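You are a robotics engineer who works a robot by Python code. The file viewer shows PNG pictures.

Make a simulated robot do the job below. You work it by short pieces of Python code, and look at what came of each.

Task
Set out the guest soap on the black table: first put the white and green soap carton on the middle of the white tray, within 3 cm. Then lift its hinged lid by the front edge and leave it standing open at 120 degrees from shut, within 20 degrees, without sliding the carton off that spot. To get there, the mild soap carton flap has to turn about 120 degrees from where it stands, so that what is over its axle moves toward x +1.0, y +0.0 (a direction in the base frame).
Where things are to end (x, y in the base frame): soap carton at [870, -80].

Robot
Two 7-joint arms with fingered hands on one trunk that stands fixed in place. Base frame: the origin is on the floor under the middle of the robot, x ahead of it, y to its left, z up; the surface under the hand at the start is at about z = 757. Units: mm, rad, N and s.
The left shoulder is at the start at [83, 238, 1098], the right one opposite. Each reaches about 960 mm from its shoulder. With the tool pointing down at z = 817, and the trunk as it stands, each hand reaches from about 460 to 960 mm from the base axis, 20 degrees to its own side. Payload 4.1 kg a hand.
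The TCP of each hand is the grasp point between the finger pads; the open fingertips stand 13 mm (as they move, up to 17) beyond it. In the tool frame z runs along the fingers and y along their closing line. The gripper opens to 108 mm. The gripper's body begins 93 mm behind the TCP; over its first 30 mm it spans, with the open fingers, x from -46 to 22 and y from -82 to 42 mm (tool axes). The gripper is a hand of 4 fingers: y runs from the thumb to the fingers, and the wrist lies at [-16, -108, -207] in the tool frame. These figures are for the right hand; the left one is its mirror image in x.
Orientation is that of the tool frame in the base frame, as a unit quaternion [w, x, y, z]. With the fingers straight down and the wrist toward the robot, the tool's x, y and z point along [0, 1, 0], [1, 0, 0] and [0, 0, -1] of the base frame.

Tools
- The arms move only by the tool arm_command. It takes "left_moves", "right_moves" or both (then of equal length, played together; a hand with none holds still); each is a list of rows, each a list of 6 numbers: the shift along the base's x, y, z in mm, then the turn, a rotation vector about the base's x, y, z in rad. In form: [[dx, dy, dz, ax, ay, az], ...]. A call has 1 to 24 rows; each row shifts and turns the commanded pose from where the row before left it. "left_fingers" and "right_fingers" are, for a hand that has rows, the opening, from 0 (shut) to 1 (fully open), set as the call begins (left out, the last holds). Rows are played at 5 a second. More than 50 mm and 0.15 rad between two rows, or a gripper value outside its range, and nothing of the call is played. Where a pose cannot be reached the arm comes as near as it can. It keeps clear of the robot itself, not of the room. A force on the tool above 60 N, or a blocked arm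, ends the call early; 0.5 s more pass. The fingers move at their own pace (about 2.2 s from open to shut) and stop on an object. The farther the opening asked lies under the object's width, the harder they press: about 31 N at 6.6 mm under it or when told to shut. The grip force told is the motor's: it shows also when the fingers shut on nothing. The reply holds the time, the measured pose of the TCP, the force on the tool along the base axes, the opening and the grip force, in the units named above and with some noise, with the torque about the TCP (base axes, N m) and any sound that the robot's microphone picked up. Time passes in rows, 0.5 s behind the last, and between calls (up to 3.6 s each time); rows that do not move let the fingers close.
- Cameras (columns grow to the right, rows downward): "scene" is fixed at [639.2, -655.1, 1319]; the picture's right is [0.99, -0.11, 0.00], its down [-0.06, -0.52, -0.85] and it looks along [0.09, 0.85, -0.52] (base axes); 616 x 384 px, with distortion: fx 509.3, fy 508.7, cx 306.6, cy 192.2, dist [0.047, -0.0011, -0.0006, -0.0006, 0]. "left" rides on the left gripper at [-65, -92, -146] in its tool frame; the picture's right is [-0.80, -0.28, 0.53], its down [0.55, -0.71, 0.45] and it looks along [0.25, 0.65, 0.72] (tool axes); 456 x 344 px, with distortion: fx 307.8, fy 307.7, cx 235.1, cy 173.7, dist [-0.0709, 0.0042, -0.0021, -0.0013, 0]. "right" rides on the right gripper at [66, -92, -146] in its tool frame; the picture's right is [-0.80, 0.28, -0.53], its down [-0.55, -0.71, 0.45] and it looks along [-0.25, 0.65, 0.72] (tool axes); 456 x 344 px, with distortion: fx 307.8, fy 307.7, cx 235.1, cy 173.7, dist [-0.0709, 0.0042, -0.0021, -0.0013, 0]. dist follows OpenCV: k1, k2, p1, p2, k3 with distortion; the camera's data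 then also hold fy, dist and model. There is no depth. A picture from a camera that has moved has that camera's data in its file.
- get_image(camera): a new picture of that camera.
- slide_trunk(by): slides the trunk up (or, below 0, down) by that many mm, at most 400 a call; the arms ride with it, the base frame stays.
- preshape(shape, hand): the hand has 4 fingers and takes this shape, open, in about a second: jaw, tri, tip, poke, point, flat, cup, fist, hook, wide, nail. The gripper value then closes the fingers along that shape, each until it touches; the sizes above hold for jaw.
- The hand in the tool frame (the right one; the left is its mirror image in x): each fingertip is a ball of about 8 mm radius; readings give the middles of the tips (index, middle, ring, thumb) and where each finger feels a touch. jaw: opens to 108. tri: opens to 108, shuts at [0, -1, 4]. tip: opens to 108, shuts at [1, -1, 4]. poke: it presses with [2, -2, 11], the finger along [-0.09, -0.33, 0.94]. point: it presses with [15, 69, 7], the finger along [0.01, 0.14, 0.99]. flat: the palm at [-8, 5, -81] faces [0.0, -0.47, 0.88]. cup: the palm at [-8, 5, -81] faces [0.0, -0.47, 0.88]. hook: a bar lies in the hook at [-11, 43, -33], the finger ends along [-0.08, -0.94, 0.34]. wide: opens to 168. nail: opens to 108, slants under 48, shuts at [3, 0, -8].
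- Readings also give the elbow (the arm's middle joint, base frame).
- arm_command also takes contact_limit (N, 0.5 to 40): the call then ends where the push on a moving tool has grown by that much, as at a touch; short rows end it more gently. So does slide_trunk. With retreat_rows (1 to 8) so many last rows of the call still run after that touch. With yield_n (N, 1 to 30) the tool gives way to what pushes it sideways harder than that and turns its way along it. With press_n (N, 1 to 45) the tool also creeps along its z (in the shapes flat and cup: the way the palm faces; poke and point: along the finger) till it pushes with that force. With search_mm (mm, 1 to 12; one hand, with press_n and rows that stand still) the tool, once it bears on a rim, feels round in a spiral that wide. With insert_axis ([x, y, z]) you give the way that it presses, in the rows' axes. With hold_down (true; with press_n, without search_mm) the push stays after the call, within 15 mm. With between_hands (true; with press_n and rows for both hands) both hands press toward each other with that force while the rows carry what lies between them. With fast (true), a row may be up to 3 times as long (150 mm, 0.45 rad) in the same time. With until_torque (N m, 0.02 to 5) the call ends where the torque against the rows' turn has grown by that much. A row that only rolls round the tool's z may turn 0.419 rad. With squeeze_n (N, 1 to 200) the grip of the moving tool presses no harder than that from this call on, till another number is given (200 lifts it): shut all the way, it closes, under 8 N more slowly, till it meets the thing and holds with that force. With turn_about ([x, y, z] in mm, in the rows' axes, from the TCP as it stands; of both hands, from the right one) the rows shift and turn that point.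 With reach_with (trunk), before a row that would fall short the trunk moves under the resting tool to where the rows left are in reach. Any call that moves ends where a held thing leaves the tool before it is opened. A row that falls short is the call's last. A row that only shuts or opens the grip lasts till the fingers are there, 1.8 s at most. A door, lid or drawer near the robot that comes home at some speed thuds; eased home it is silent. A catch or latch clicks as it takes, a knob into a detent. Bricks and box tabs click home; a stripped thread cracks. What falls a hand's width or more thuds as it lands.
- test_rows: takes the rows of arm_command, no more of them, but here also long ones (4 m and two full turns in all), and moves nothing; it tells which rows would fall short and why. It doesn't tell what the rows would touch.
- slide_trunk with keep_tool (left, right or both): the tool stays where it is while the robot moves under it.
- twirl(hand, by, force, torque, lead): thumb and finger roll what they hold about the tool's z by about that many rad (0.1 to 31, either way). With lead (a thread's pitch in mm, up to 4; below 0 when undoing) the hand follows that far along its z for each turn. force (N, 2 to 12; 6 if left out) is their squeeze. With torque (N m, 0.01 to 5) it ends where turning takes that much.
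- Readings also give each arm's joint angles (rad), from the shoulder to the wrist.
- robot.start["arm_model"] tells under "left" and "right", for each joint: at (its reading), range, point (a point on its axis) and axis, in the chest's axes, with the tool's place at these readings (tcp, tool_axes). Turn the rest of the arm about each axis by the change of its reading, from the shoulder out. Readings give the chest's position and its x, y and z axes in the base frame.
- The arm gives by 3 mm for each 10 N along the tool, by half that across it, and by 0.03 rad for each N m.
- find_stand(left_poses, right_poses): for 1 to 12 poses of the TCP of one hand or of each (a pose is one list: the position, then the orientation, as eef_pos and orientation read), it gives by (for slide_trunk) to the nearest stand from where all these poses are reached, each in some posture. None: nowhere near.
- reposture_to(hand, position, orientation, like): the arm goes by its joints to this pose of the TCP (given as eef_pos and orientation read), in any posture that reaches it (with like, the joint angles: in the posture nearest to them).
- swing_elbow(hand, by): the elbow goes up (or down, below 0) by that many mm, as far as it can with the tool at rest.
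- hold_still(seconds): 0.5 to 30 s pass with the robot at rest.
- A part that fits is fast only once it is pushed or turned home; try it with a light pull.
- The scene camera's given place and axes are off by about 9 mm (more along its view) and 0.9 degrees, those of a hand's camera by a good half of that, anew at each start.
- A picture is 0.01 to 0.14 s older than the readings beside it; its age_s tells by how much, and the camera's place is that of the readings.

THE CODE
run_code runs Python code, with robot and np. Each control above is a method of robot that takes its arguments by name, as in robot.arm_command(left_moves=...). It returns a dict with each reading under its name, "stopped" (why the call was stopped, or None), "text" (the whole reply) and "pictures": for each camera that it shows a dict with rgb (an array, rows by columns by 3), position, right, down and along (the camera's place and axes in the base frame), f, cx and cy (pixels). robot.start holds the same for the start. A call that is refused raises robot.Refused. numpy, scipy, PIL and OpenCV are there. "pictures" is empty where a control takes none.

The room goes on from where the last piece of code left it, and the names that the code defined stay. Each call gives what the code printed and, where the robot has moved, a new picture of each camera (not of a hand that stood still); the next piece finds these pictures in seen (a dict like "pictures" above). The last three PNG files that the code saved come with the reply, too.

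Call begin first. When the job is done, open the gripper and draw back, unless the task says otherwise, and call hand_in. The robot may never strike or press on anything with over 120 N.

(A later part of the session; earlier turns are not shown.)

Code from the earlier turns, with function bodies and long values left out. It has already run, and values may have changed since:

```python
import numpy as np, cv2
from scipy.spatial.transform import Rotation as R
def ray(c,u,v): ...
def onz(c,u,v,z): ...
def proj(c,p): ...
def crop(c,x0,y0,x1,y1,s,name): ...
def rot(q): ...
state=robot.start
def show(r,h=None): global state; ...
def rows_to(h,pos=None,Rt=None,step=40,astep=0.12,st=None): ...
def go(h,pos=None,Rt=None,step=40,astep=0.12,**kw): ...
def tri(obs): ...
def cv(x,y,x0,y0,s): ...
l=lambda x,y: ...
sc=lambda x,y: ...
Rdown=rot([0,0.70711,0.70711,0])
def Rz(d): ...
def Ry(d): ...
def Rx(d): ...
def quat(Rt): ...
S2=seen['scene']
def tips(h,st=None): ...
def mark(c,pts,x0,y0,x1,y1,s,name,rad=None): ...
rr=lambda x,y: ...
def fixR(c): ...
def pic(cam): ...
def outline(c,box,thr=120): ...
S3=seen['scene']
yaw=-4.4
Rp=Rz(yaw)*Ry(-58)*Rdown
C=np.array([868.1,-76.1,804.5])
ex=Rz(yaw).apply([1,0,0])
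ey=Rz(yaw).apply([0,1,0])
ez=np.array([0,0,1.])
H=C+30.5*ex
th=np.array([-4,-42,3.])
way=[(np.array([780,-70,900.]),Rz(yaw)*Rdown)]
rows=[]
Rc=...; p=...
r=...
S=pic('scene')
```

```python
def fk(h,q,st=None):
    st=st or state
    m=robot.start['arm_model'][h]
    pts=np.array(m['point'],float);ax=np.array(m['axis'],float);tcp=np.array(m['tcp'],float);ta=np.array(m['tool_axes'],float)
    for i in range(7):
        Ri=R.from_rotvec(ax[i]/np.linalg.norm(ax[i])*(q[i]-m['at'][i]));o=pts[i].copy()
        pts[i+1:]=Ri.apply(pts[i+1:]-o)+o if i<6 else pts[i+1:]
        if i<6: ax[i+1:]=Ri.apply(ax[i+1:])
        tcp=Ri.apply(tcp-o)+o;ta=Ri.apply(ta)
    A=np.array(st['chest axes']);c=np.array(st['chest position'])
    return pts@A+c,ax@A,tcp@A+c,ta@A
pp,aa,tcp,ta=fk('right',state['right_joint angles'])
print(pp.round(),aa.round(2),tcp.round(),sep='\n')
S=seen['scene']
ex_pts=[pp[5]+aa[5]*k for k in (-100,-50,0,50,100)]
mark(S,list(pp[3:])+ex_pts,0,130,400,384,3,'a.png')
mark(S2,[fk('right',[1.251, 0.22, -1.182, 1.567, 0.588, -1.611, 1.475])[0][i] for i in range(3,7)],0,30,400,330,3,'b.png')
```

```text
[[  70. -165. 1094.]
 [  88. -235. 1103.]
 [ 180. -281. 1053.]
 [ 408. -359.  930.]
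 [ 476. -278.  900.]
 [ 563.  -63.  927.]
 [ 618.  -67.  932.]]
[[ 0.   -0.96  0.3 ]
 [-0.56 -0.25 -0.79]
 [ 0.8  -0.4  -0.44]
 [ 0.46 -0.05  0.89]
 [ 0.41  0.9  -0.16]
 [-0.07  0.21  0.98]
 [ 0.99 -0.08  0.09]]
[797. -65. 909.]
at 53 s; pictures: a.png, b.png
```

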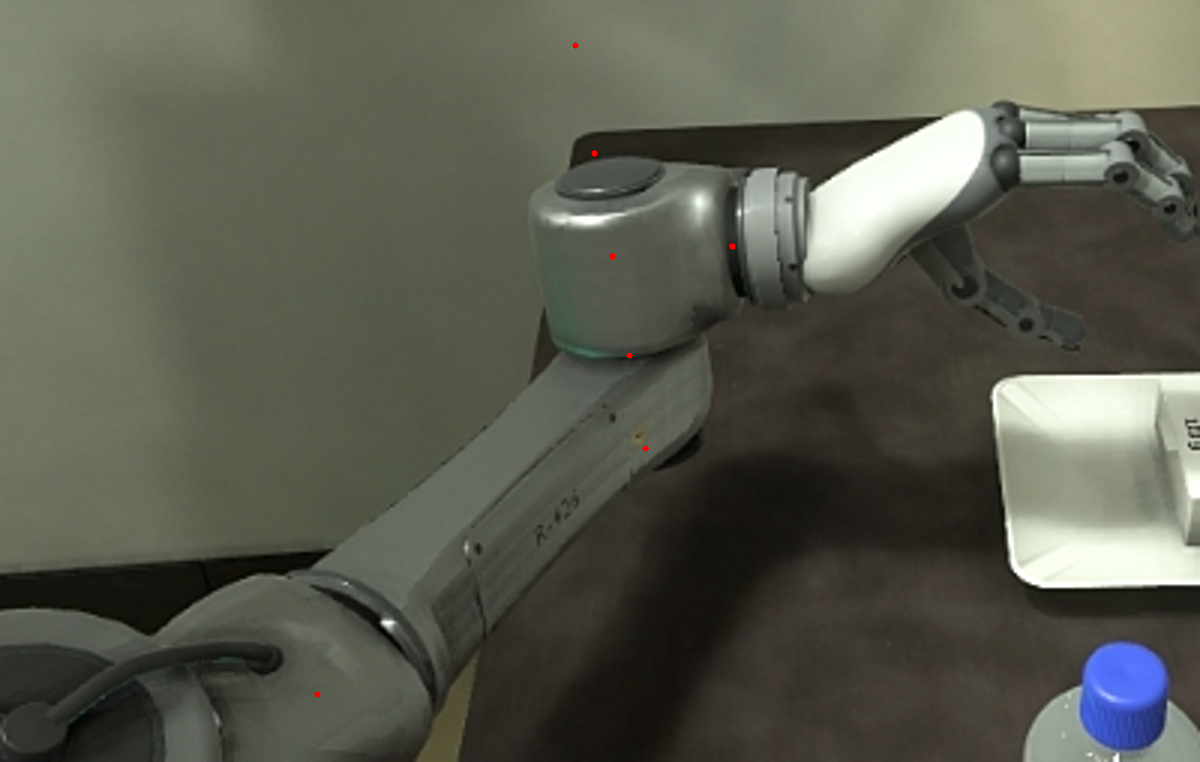

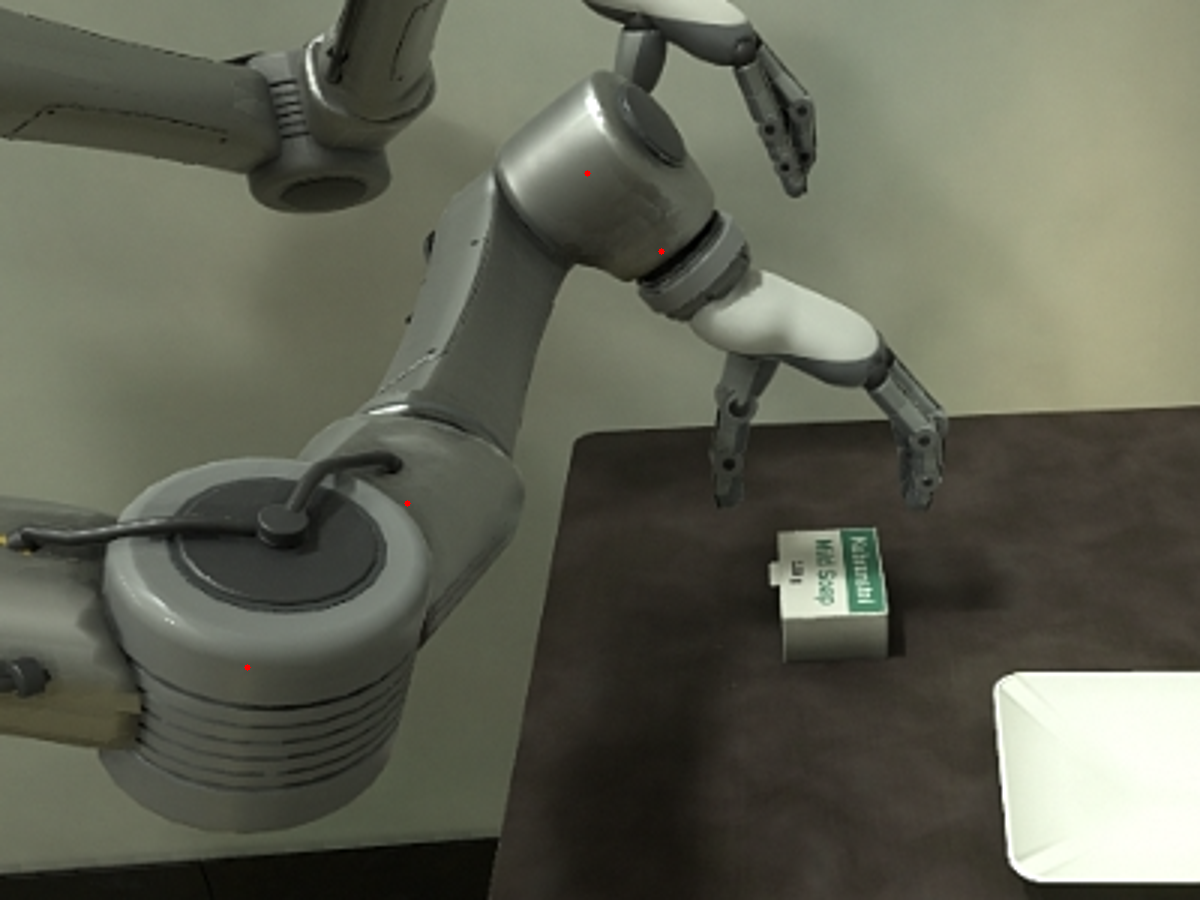

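```python
Rp=Rz(yaw)*Ry(-43)*Rdown
r=go('right',[805,-68,900],Rp,astep=0.08,right_fingers=0.52)
def thumb(st=None): return tips('right',st)[3]
def clear():
    pp,aa,tcp,ta=fk('right',state['right_joint angles'])
    a=aa[5]; low=pp[5][2]-100*abs(a[2])-40*np.sqrt(1-a[2]**2)
    print('elbow',pp[3].round(),'fore',pp[4].round(),'wrist',pp[5].round(),'lowest',round(low),'thumb',thumb().round(1))
clear()
def thumb_to(P_,**kw):
    d=np.array(P_)-thumb()
    return go('right',np.array(state['right_eef_pos'])+d,Rp,**kw)
r=thumb_to(H-100*ex+20*ez,step=15);clear()
S=pic('scene');mark(S,tips('right'),220,140,480,340,4,'a.png',6)
```

```text
t 54.3 stopped None
right {'eef_pos': [804.7, -68.1, 898.4], 'orientation': [0.268, 0.683, 0.632, 0.25], 'force': [-0.5, -1.1, 0.3], 'wrist_torque': [0.0, -0.04, 0.0], 'width': 55.4, 'gripper_force': 0.0, 'shape': 'jaw', 'fingertips': [[9.7, 34.6, 4.2], [-8.7, 35.8, 3.3], [-27.2, 37.1, 0.0], [-3.4, -35.3, 3.1]], 'joint angles': [1.025, 0.569, -1.185, 1.6, -0.253, -1.248, 1.588], 'elbow': [418.8, -359.7, 950.7]}
right joints allow a turn about the tool's z of [2.443, -6.283]
stops so far 1
elbow [ 417. -361.  951.] fore [ 484. -276.  931.] wrist [581. -69. 980.] lowest 875 thumb [780.8 -69.6 872.1]
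t 55.6 stopped None
right {'eef_pos': [822.7, -68.5, 852.2], 'orientation': [0.269, 0.683, 0.632, 0.249], 'force': [0.8, 0.4, -0.2], 'wrist_torque': [0.0, -0.04, -0.02], 'width': 56.0, 'gripper_force': 0.0, 'shape': 'jaw', 'fingertips': [[9.7, 34.6, 4.2], [-8.7, 35.8, 3.3], [-27.2, 37.1, 0.0], [-2.5, -36.3, 3.0]], 'joint angles': [0.993, 0.527, -1.216, 1.457, -0.326, -1.152, 1.663], 'elbow': [414.2, -351.3, 932.1]}
right joints allow a turn about the tool's z of [2.269, -6.283]
stops so far 1
elbow [ 413. -351.  933.] fore [ 486. -273.  903.] wrist [600. -71. 933.] lowest 827 thumb [798.1 -69.1 825.2]
at 56 s; pictures: scene, right, a.png
```

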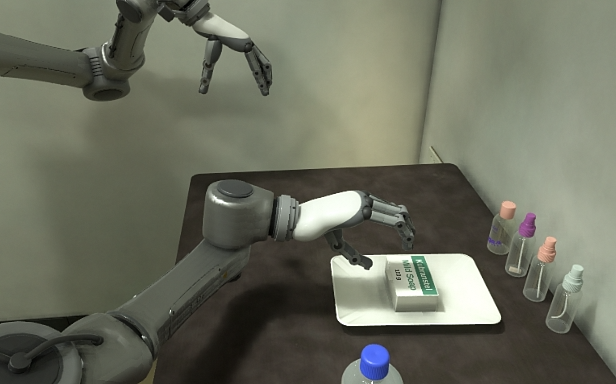

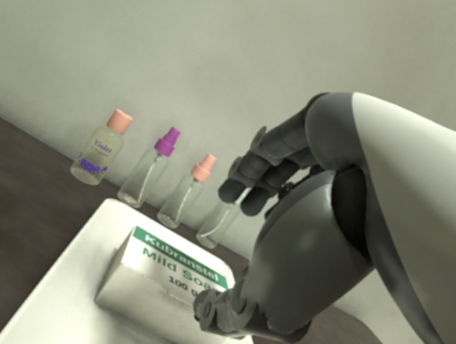

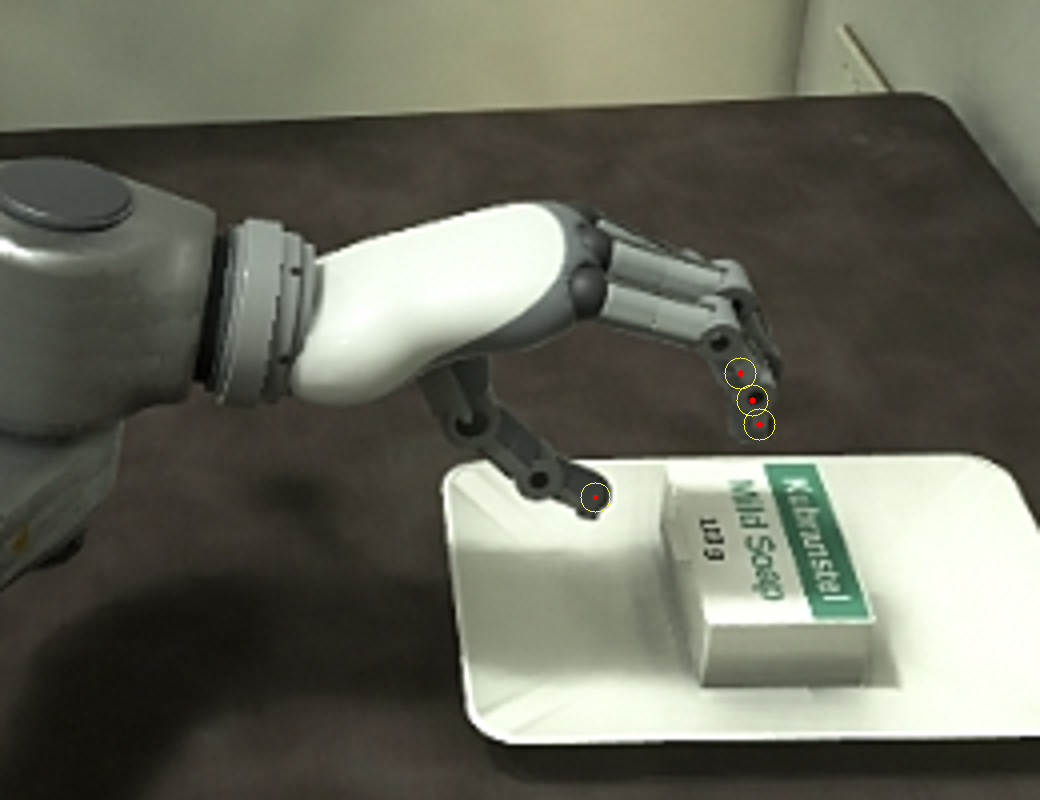

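```python
r=thumb_to(H-88*ex-14*ez,step=6,contact_limit=4);clear()
S=pic('scene');mark(S,[thumb()],345,240,455,325,10,'a.png')
Rr=pic('right');mark(fixR(Rr),[thumb()],70,190,290,344,5,'b.png')
```

```text
t 57.5 stopped None
right {'eef_pos': [835.4, -72.7, 818.6], 'orientation': [0.269, 0.683, 0.632, 0.249], 'force': [-0.2, 0.8, -0.3], 'wrist_torque': [-0.01, 0.01, -0.01], 'width': 56.0, 'gripper_force': 0.1, 'shape': 'jaw', 'fingertips': [[9.7, 34.6, 4.2], [-8.7, 35.8, 3.3], [-27.2, 37.1, 0.0], [-2.5, -36.3, 3.0]], 'joint angles': [0.965, 0.489, -1.225, 1.34, -0.387, -1.073, 1.721], 'elbow': [409.1, -340.0, 918.4]}
right joints allow a turn about the tool's z of [2.094, -6.283]
stops so far 1
elbow [ 408. -340.  918.] fore [ 485. -270.  882.] wrist [612. -74. 898.] lowest 792 thumb [810.8 -73.3 791.6]
at 58 s; pictures: scene, right, a.png, b.png
```

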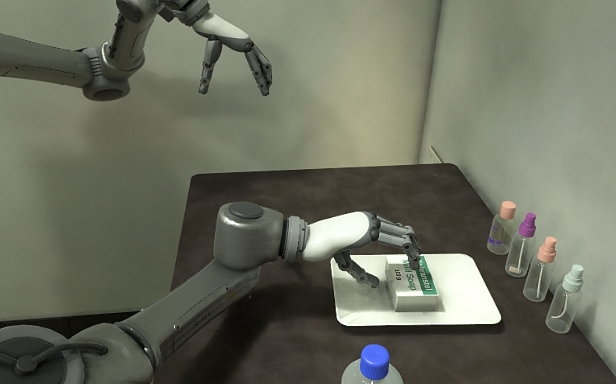

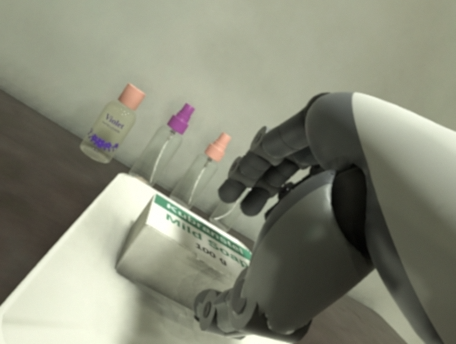

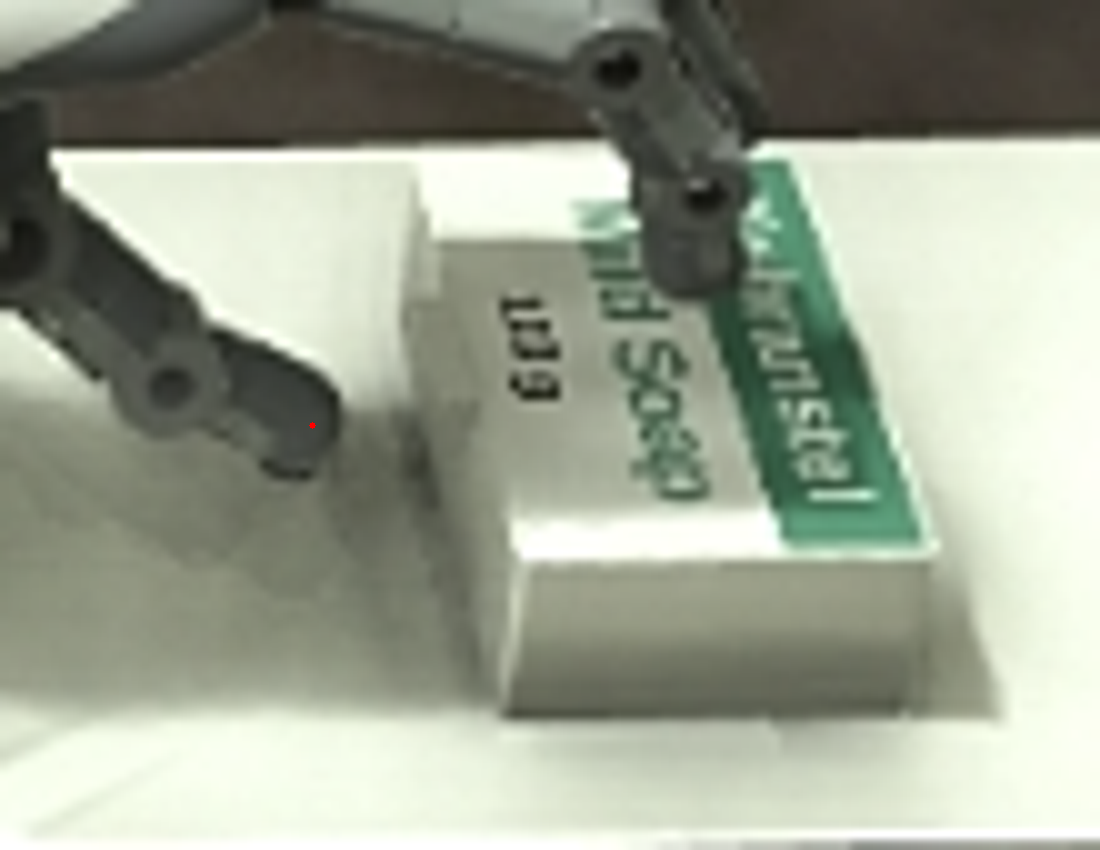

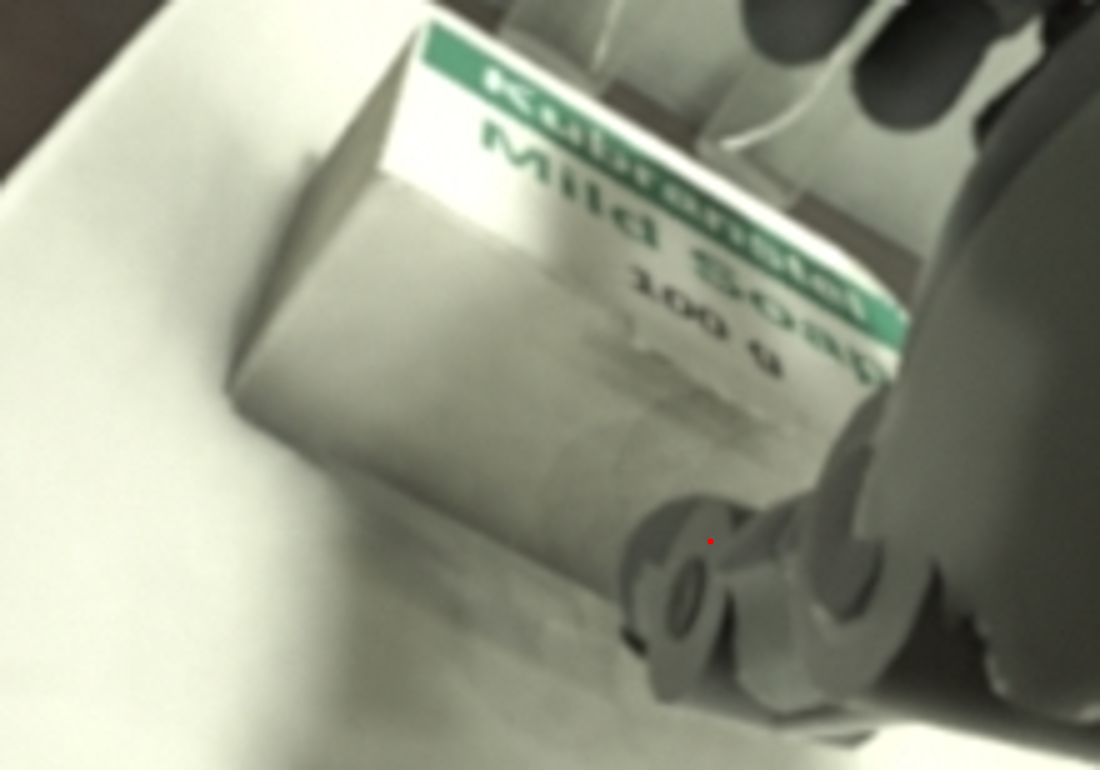

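```python
def look(n='a.png'):
    global S,Rr
    S=pic('scene');mark(S,[thumb()],345,215,465,325,9,n)
    Rr=pic('right');mark(fixR(Rr),[thumb()],70,170,290,344,5,'b.png')
def rel():
    d=thumb()-H; v=np.array([d@ex,d@ey,d[2]]); print('thumb rel hinge',v.round(1)); return v
r=robot.arm_command(right_moves=[list(ex*3+ey*0.2)+[0,0,0]]*6+[[0]*6]*4,contact_limit=2);show(r,'right');rel()
look()
```

```text
t 59.7 stopped None
right {'eef_pos': [852.5, -72.4, 817.9], 'orientation': [0.269, 0.683, 0.632, 0.249], 'force': [0.0, 0.2, 0.1], 'mean force': [-0.23, -0.28, 0.04], 'wrist_torque': [0.02, 0.01, 0.0], 'width': 56.0, 'gripper_force': 0.1, 'shape': 'jaw', 'fingertips': [[9.7, 34.6, 4.2], [-8.7, 35.8, 3.3], [-27.2, 37.1, 0.0], [-2.5, -36.3, 3.0]], 'joint angles': [0.997, 0.473, -1.241, 1.265, -0.374, -1.028, 1.745], 'elbow': [414.0, -331.7, 925.6]}
right joints allow a turn about the tool's z of [2.094, -2.793]
stops so far 1
thumb rel hinge [-70.8   0.  -13.6]
at 60 s; pictures: scene, right, a.png, b.png
```

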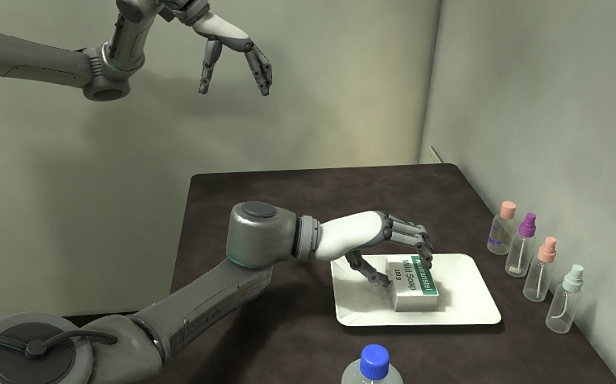

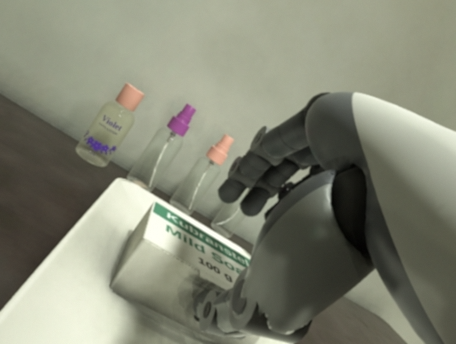

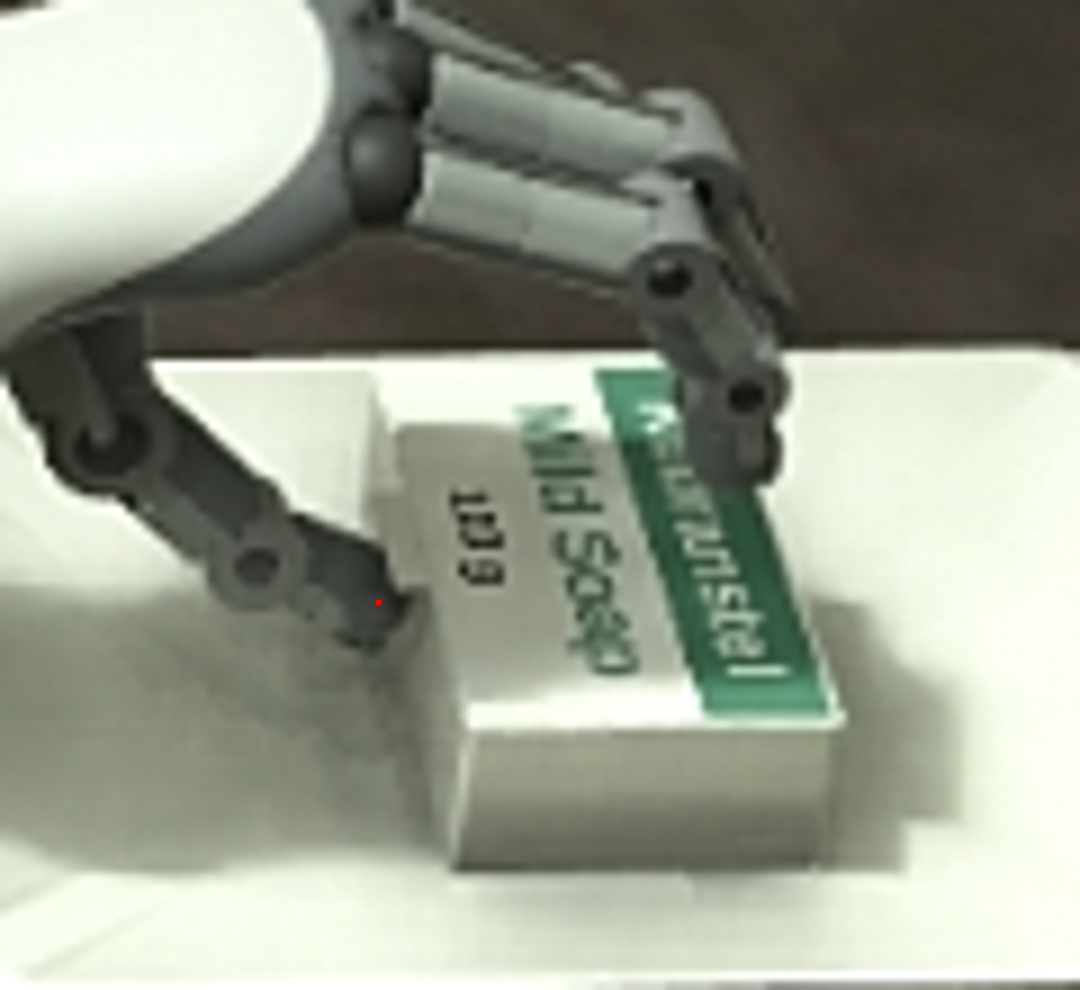

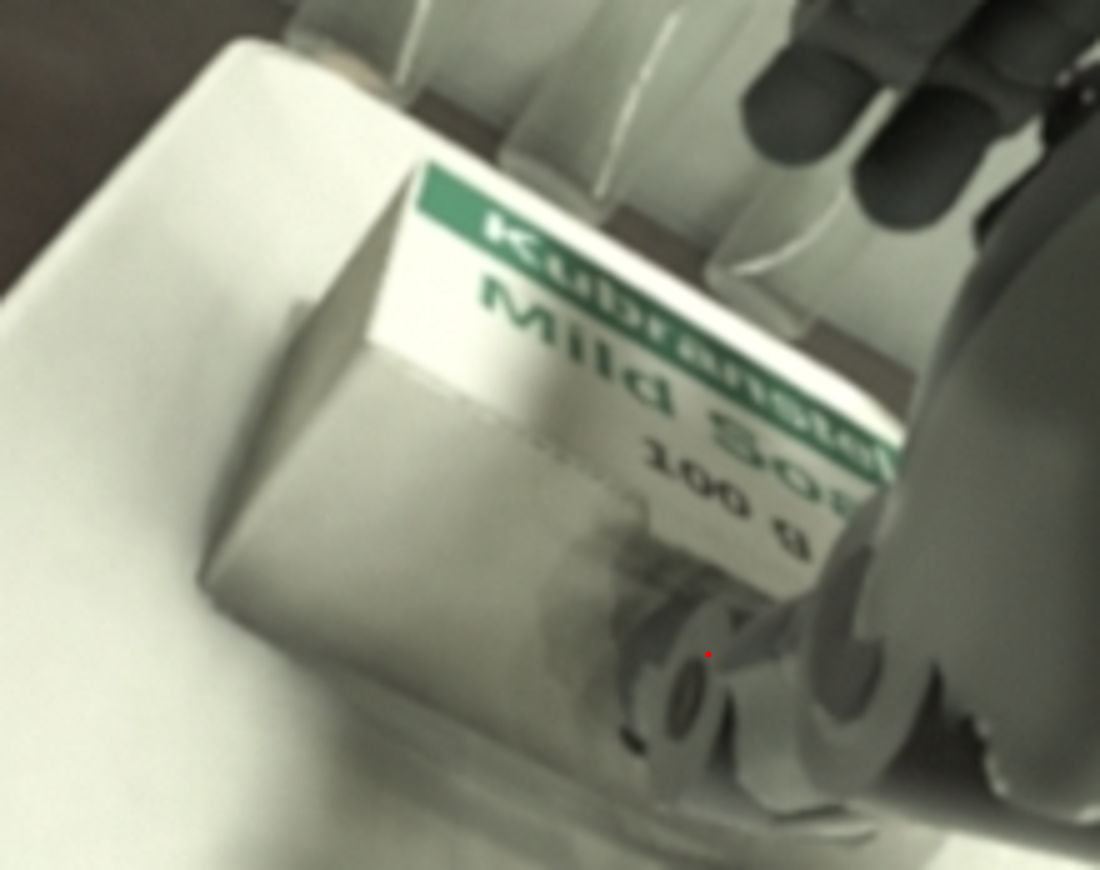

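```python
r=robot.arm_command(right_moves=[list(ex*1.1)+[0,0,0]]*3+[[0]*6]*4,contact_limit=2);show(r,'right');rel()
look('c.png')
r=robot.arm_command(right_moves=[[0,0,1.2,0,0,0]]*9+[[0]*6]*5,contact_limit=3);show(r,'right');rel()
look()
```

```text
t 61.3 stopped None
Traceback (most recent call last):
  File "code27", line 1, in <module>
    r=robot.arm_command(right_moves=[list(ex*1.1)+[0,0,0]]*3+[[0]*6]*4,contact_limit=2);show(r,'right');rel()
                                                                                        ~~~~^^^^^^^^^^^
  File "code2", line 9, in show
    print(hh,{k[len(hh)+1:]:(np.round(v,3).tolist() if not isinstance(v,(str,dict,type(None))) else v) for k,v in r.items() if k.startswith(hh+'_')})
                             ~~~~~~~~^^^^^
ValueError: setting an array element with a sequence. The requested array has an inhomogeneous shape after 1 dimensions. The detected shape was (4,) + inhomogeneous part.
at 61 s; pictures: scene, right
```

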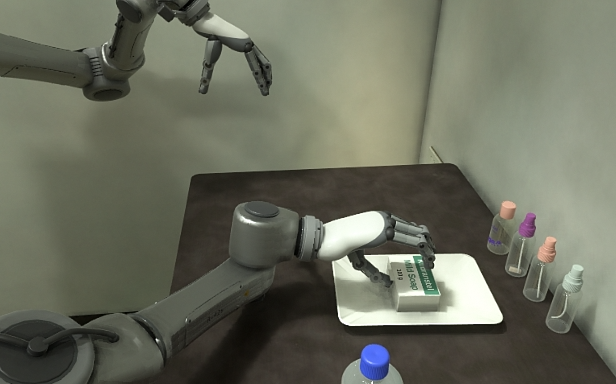

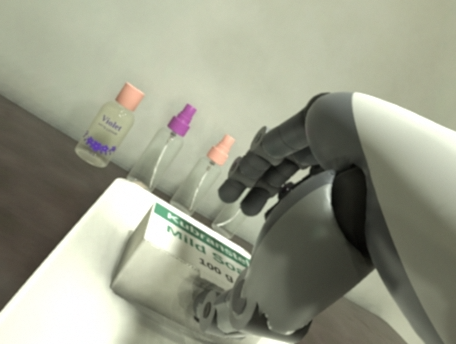

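```python
def show(r,h=None):
    global state
    state=r
    print('t',r.get('time'),'stopped',r['stopped'])
    for hh in ([h] if h else ['left','right']):
        print(hh,{k[len(hh)+1:]:(v.tolist() if hasattr(v,'tolist') else v) for k,v in r.items() if k.startswith(hh+'_') and k[len(hh)+1:] not in('shape','joint angles','gripper_force','wrist_torque')})
    for k in r:
        if not k.startswith(('left_','right_','left joints','right joints','stops so')) and k not in('text','pictures','time','stopped','chest axes','arm_model','chest position','trunk travel left (down, up)'): print(k,r[k])
show(r,'right');rel()
look()
for c in (S3,S):
    o=outline(c,(320,300,510,335),150)
    print([round(o[np.abs(o[:,0]-u)<.3][:,1].max(),2) for u in (350,400,450,490)],o[:,0].min(),o[:,0].max())
```

```text
t 61.3 stopped None
right {'eef_pos': [857.2, -73.7, 817.2], 'orientation': [0.269, 0.683, 0.632, 0.249], 'force': [0.0, 0.7, 0.4], 'mean force': [-0.36, -0.2, -0.02], 'width': 56.3, 'fingertips': [[9.7, 34.6, 4.2], [-8.7, 35.8, 3.3], [-27.2, 37.1, 0.0], [-4.3, -36.1, 3.1]], 'touch': [None, None, None, [-3.2, -30.9, 7.7]], 'elbow': [414.9, -328.7, 923.9]}
thumb rel hinge [-65.8  -2.7 -14.2]
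[np.float64(325.38), np.float64(324.38), np.float64(323.88), np.float64(323.38)] 335.125 500.375
[np.float64(325.38), np.float64(324.38), np.float64(323.88), np.float64(323.38)] 336.875 502.375
at 61 s; pictures: a.png, b.png
```

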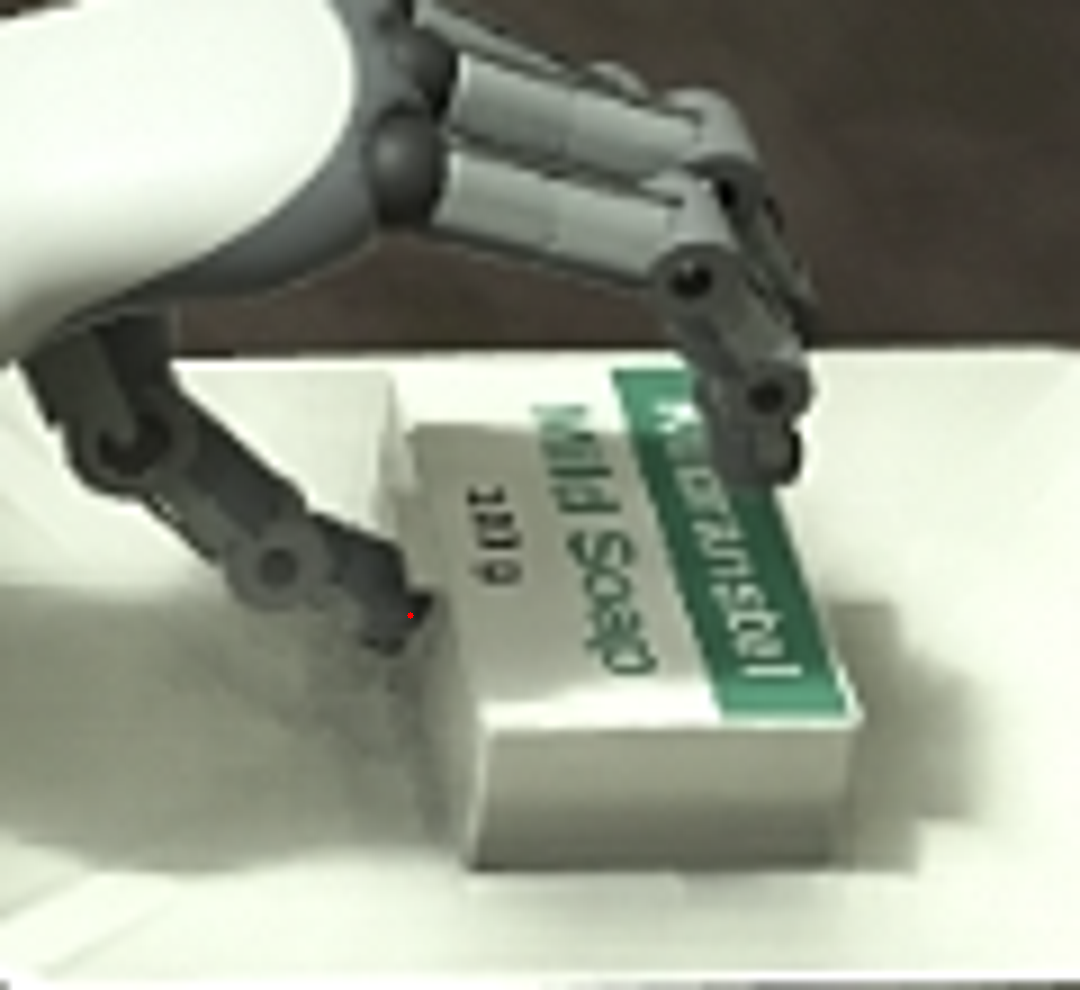

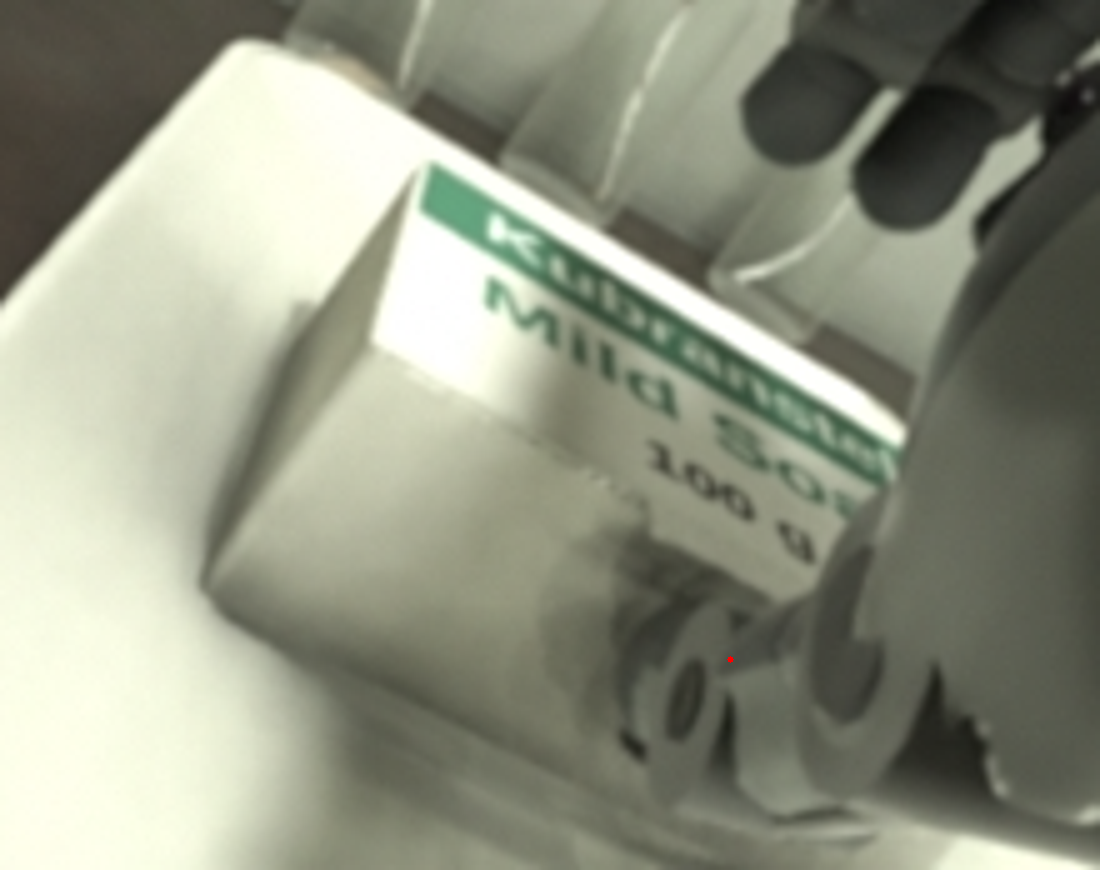

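```python
H=H+2.4*ex
r=robot.arm_command(right_moves=[list(-0.6*ex+0.5*ez)+[0,0,0]]+[[0,0,1.2,0,0,0]]*8+[[0]*6]*6,contact_limit=3);show(r,'right');rel()
look()
```

```text
t 64.5 stopped None
right {'eef_pos': [855.9, -73.5, 826.6], 'orientation': [0.269, 0.683, 0.632, 0.249], 'force': [-0.4, -0.2, -0.9], 'mean force': [0.08, 0.05, 0.21], 'width': 55.9, 'fingertips': [[9.7, 34.6, 4.2], [-8.7, 35.8, 3.3], [-27.2, 37.1, 0.0], [-3.1, -36.1, 2.8]], 'elbow': [416.9, -331.6, 928.4]}
thumb rel hinge [-69.8  -1.4  -4.6]
at 65 s; pictures: scene, right, a.png, b.png
```

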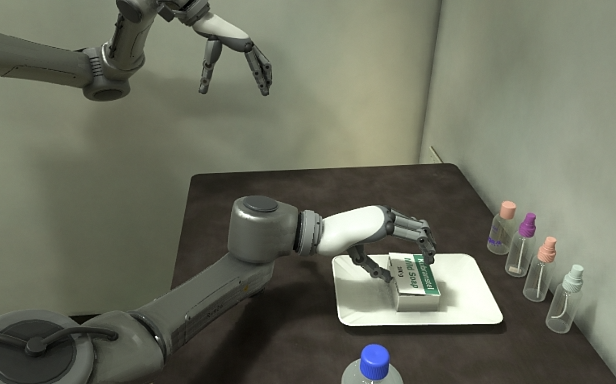

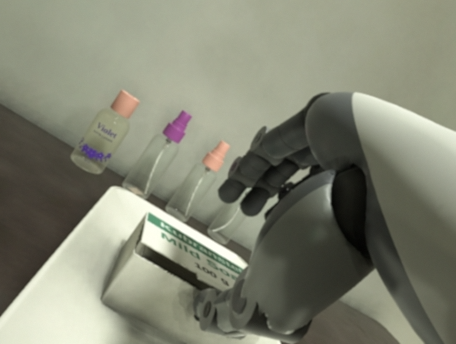

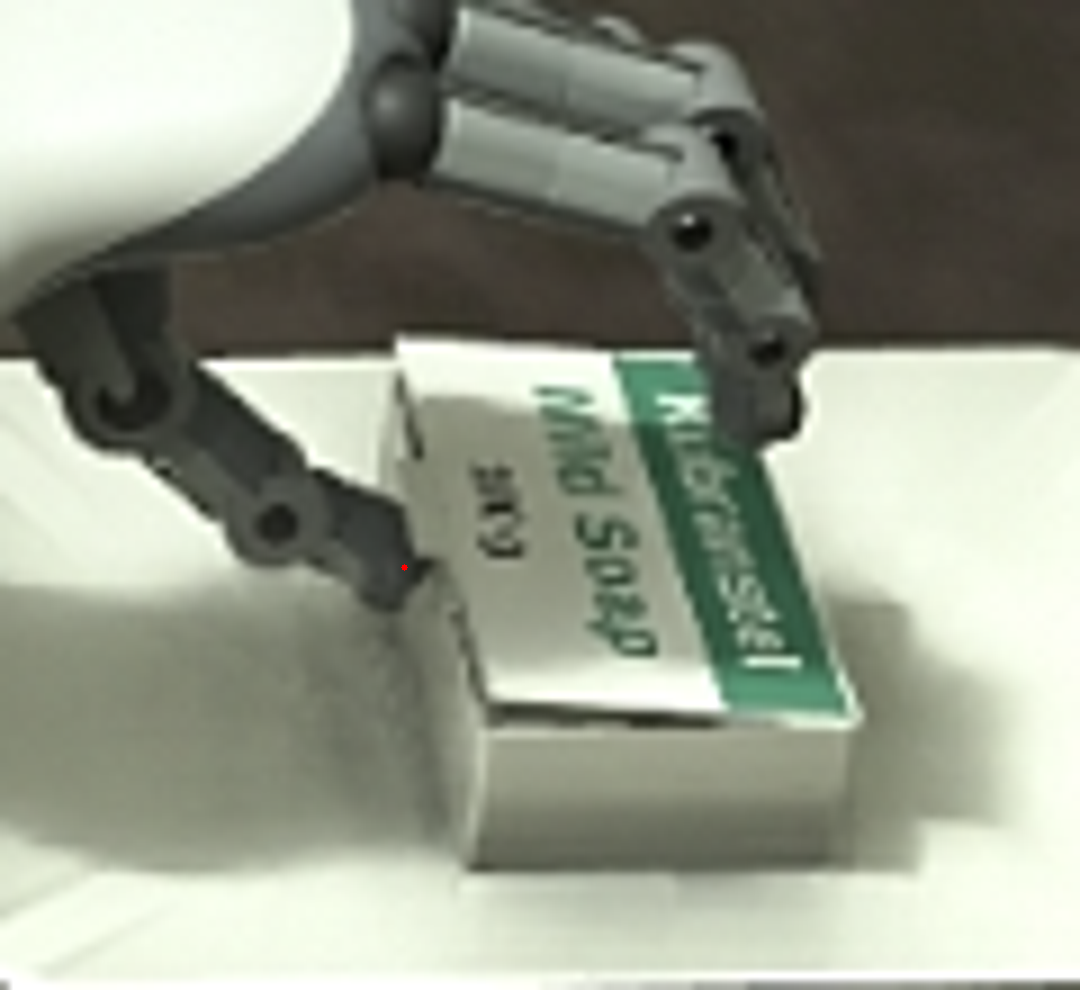

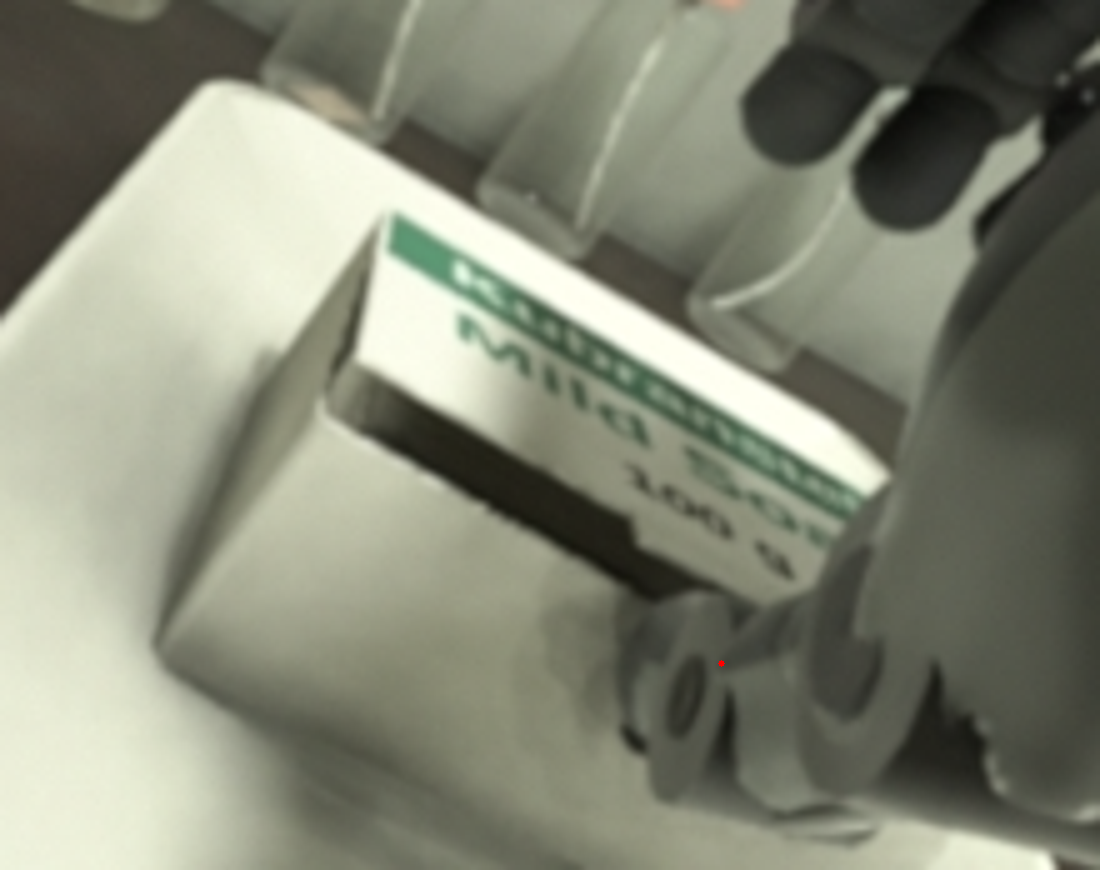

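```python
def path(pts,cur,step=2.0,**kw):
    rows=[];p=np.array(cur,float)
    for q in pts:
        q=np.array(q,float);n=int(np.ceil(np.linalg.norm(q-p)/step));d=(q-p)/n
        rows+=[list(d[0]*ex+d[1]*ez)+[0,0,0]]*n;p=q
    while rows:
        r=robot.arm_command(right_moves=rows[:24],contact_limit=3,**kw);rows=rows[24:]
        if r['stopped']:break
    show(r,'right');rel();return p
cur=path([(-69,1),(-67.5,6),(-65,11),(-61,18),(-56,25),(-48,35)],(-69.3,-4.3),step=2.4)
look()
```

```text
t 69.5 stopped None
right {'eef_pos': [877.4, -73.8, 866.0], 'orientation': [0.269, 0.683, 0.632, 0.249], 'force': [0.2, -0.2, -0.8], 'width': 55.9, 'fingertips': [[9.7, 34.6, 4.2], [-8.7, 35.8, 3.3], [-27.2, 37.1, 0.0], [-3.1, -36.1, 2.8]], 'elbow': [430.2, -329.6, 951.9]}
thumb rel hinge [-48.3  -0.1  34.8]
at 70 s; pictures: scene, right, a.png, b.png
```

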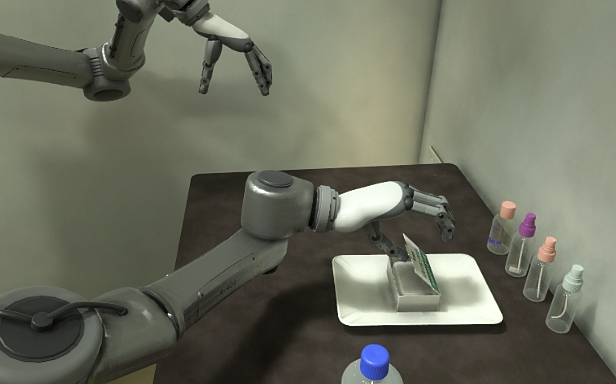

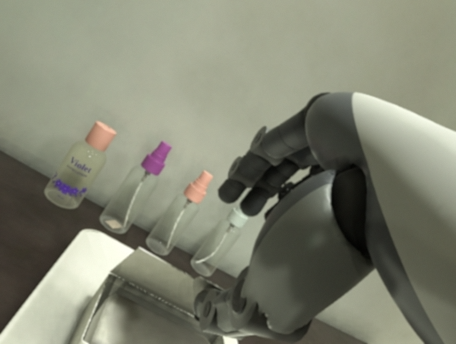

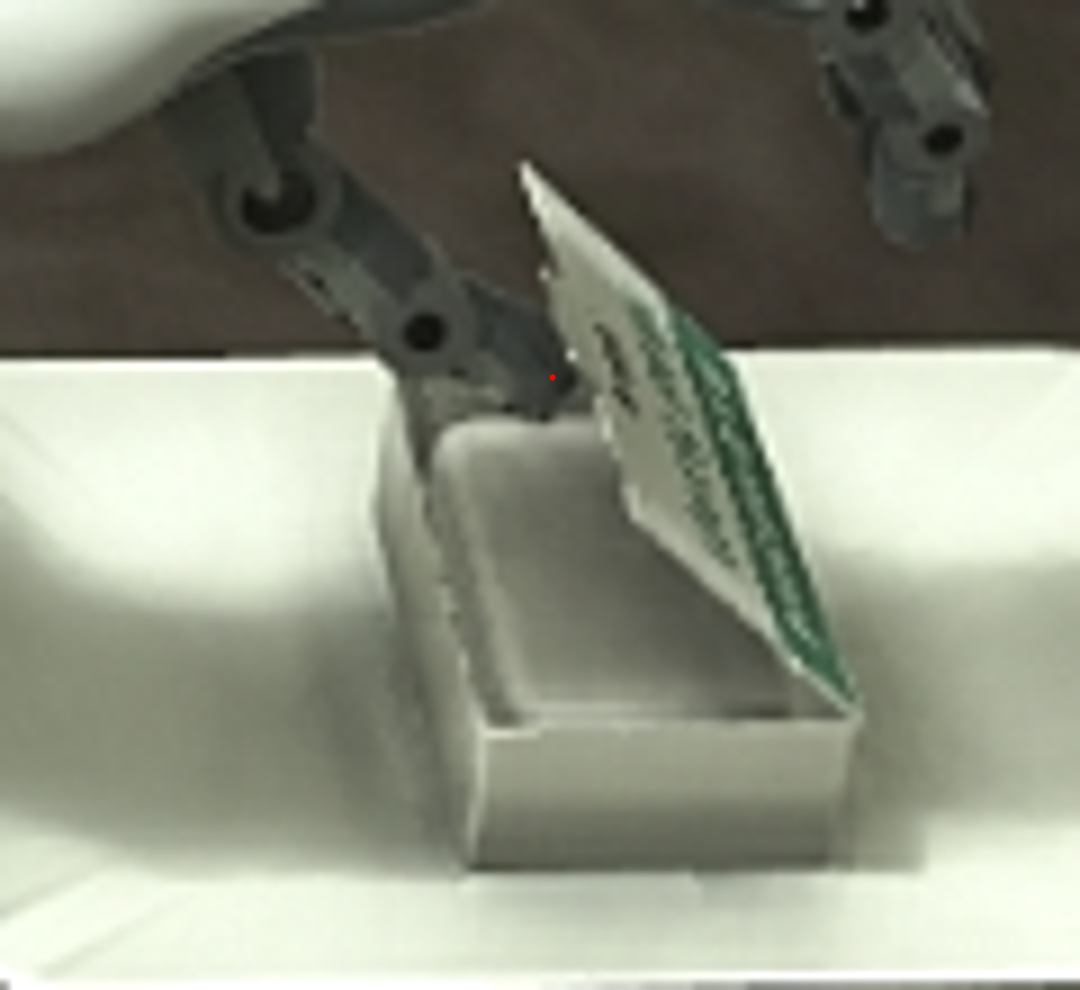

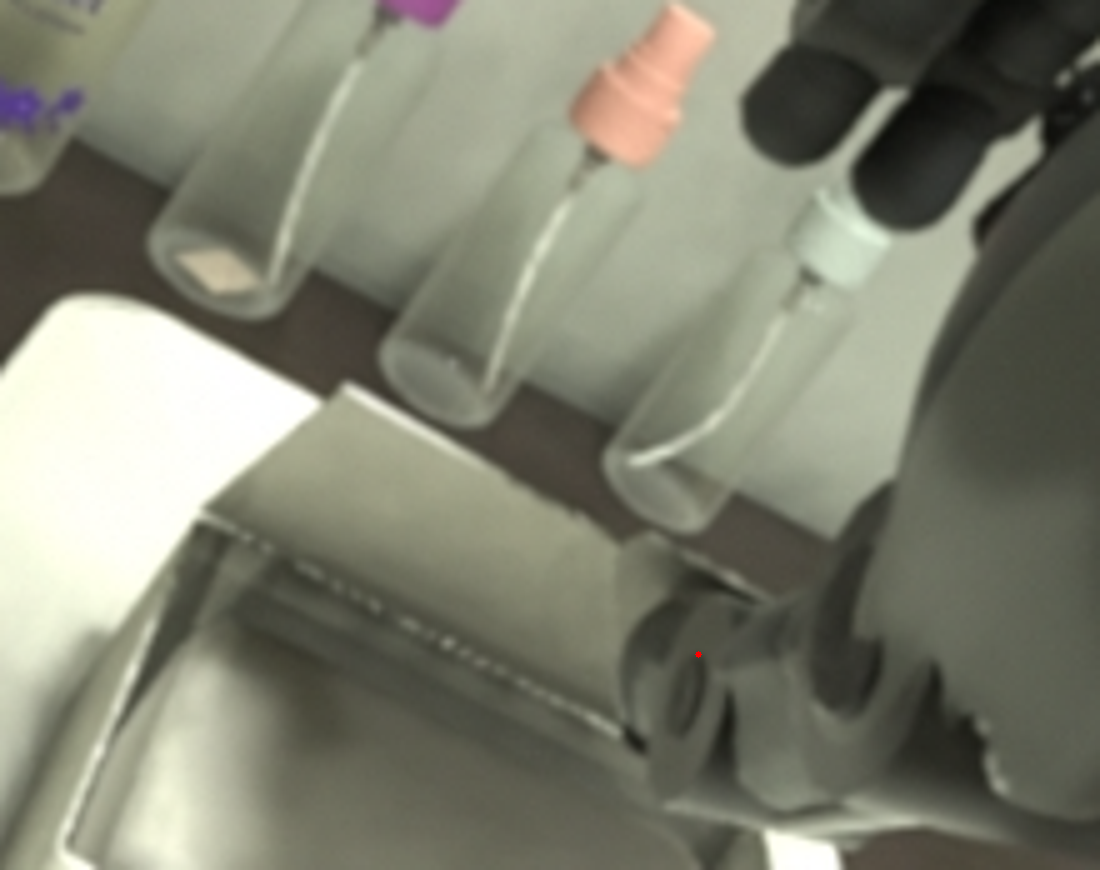

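```python
arc=lambda a,r_:(-r_*np.cos(np.radians(a)),r_*np.sin(np.radians(a)))
cur=path([arc(45,58),arc(55,57),arc(65,57),arc(75,57),arc(85,57)],cur,step=2.6)
def lidmodel(t,Hh=None):
    Hh=H if Hh is None else Hh
    d=-ex*np.cos(np.radians(t))+ez*np.sin(np.radians(t))
    return [Hh-46*ey,Hh+46*ey,Hh-46*ey+61*d,Hh+46*ey+61*d]
S=pic('scene');mark(S,lidmodel(92),360,200,480,325,8,'a.png')
```

```text
t 73.8 stopped None
right {'eef_pos': [919.4, -78.2, 888.2], 'orientation': [0.269, 0.683, 0.632, 0.249], 'force': [-0.3, 0.9, -0.7], 'width': 55.9, 'fingertips': [[9.7, 34.6, 4.2], [-8.7, 35.8, 3.3], [-27.2, 37.1, 0.0], [-3.1, -36.1, 2.8]], 'elbow': [443.6, -303.9, 972.8]}
thumb rel hinge [-6.1 -1.2 57. ]
at 74 s; pictures: scene, right, a.png
```

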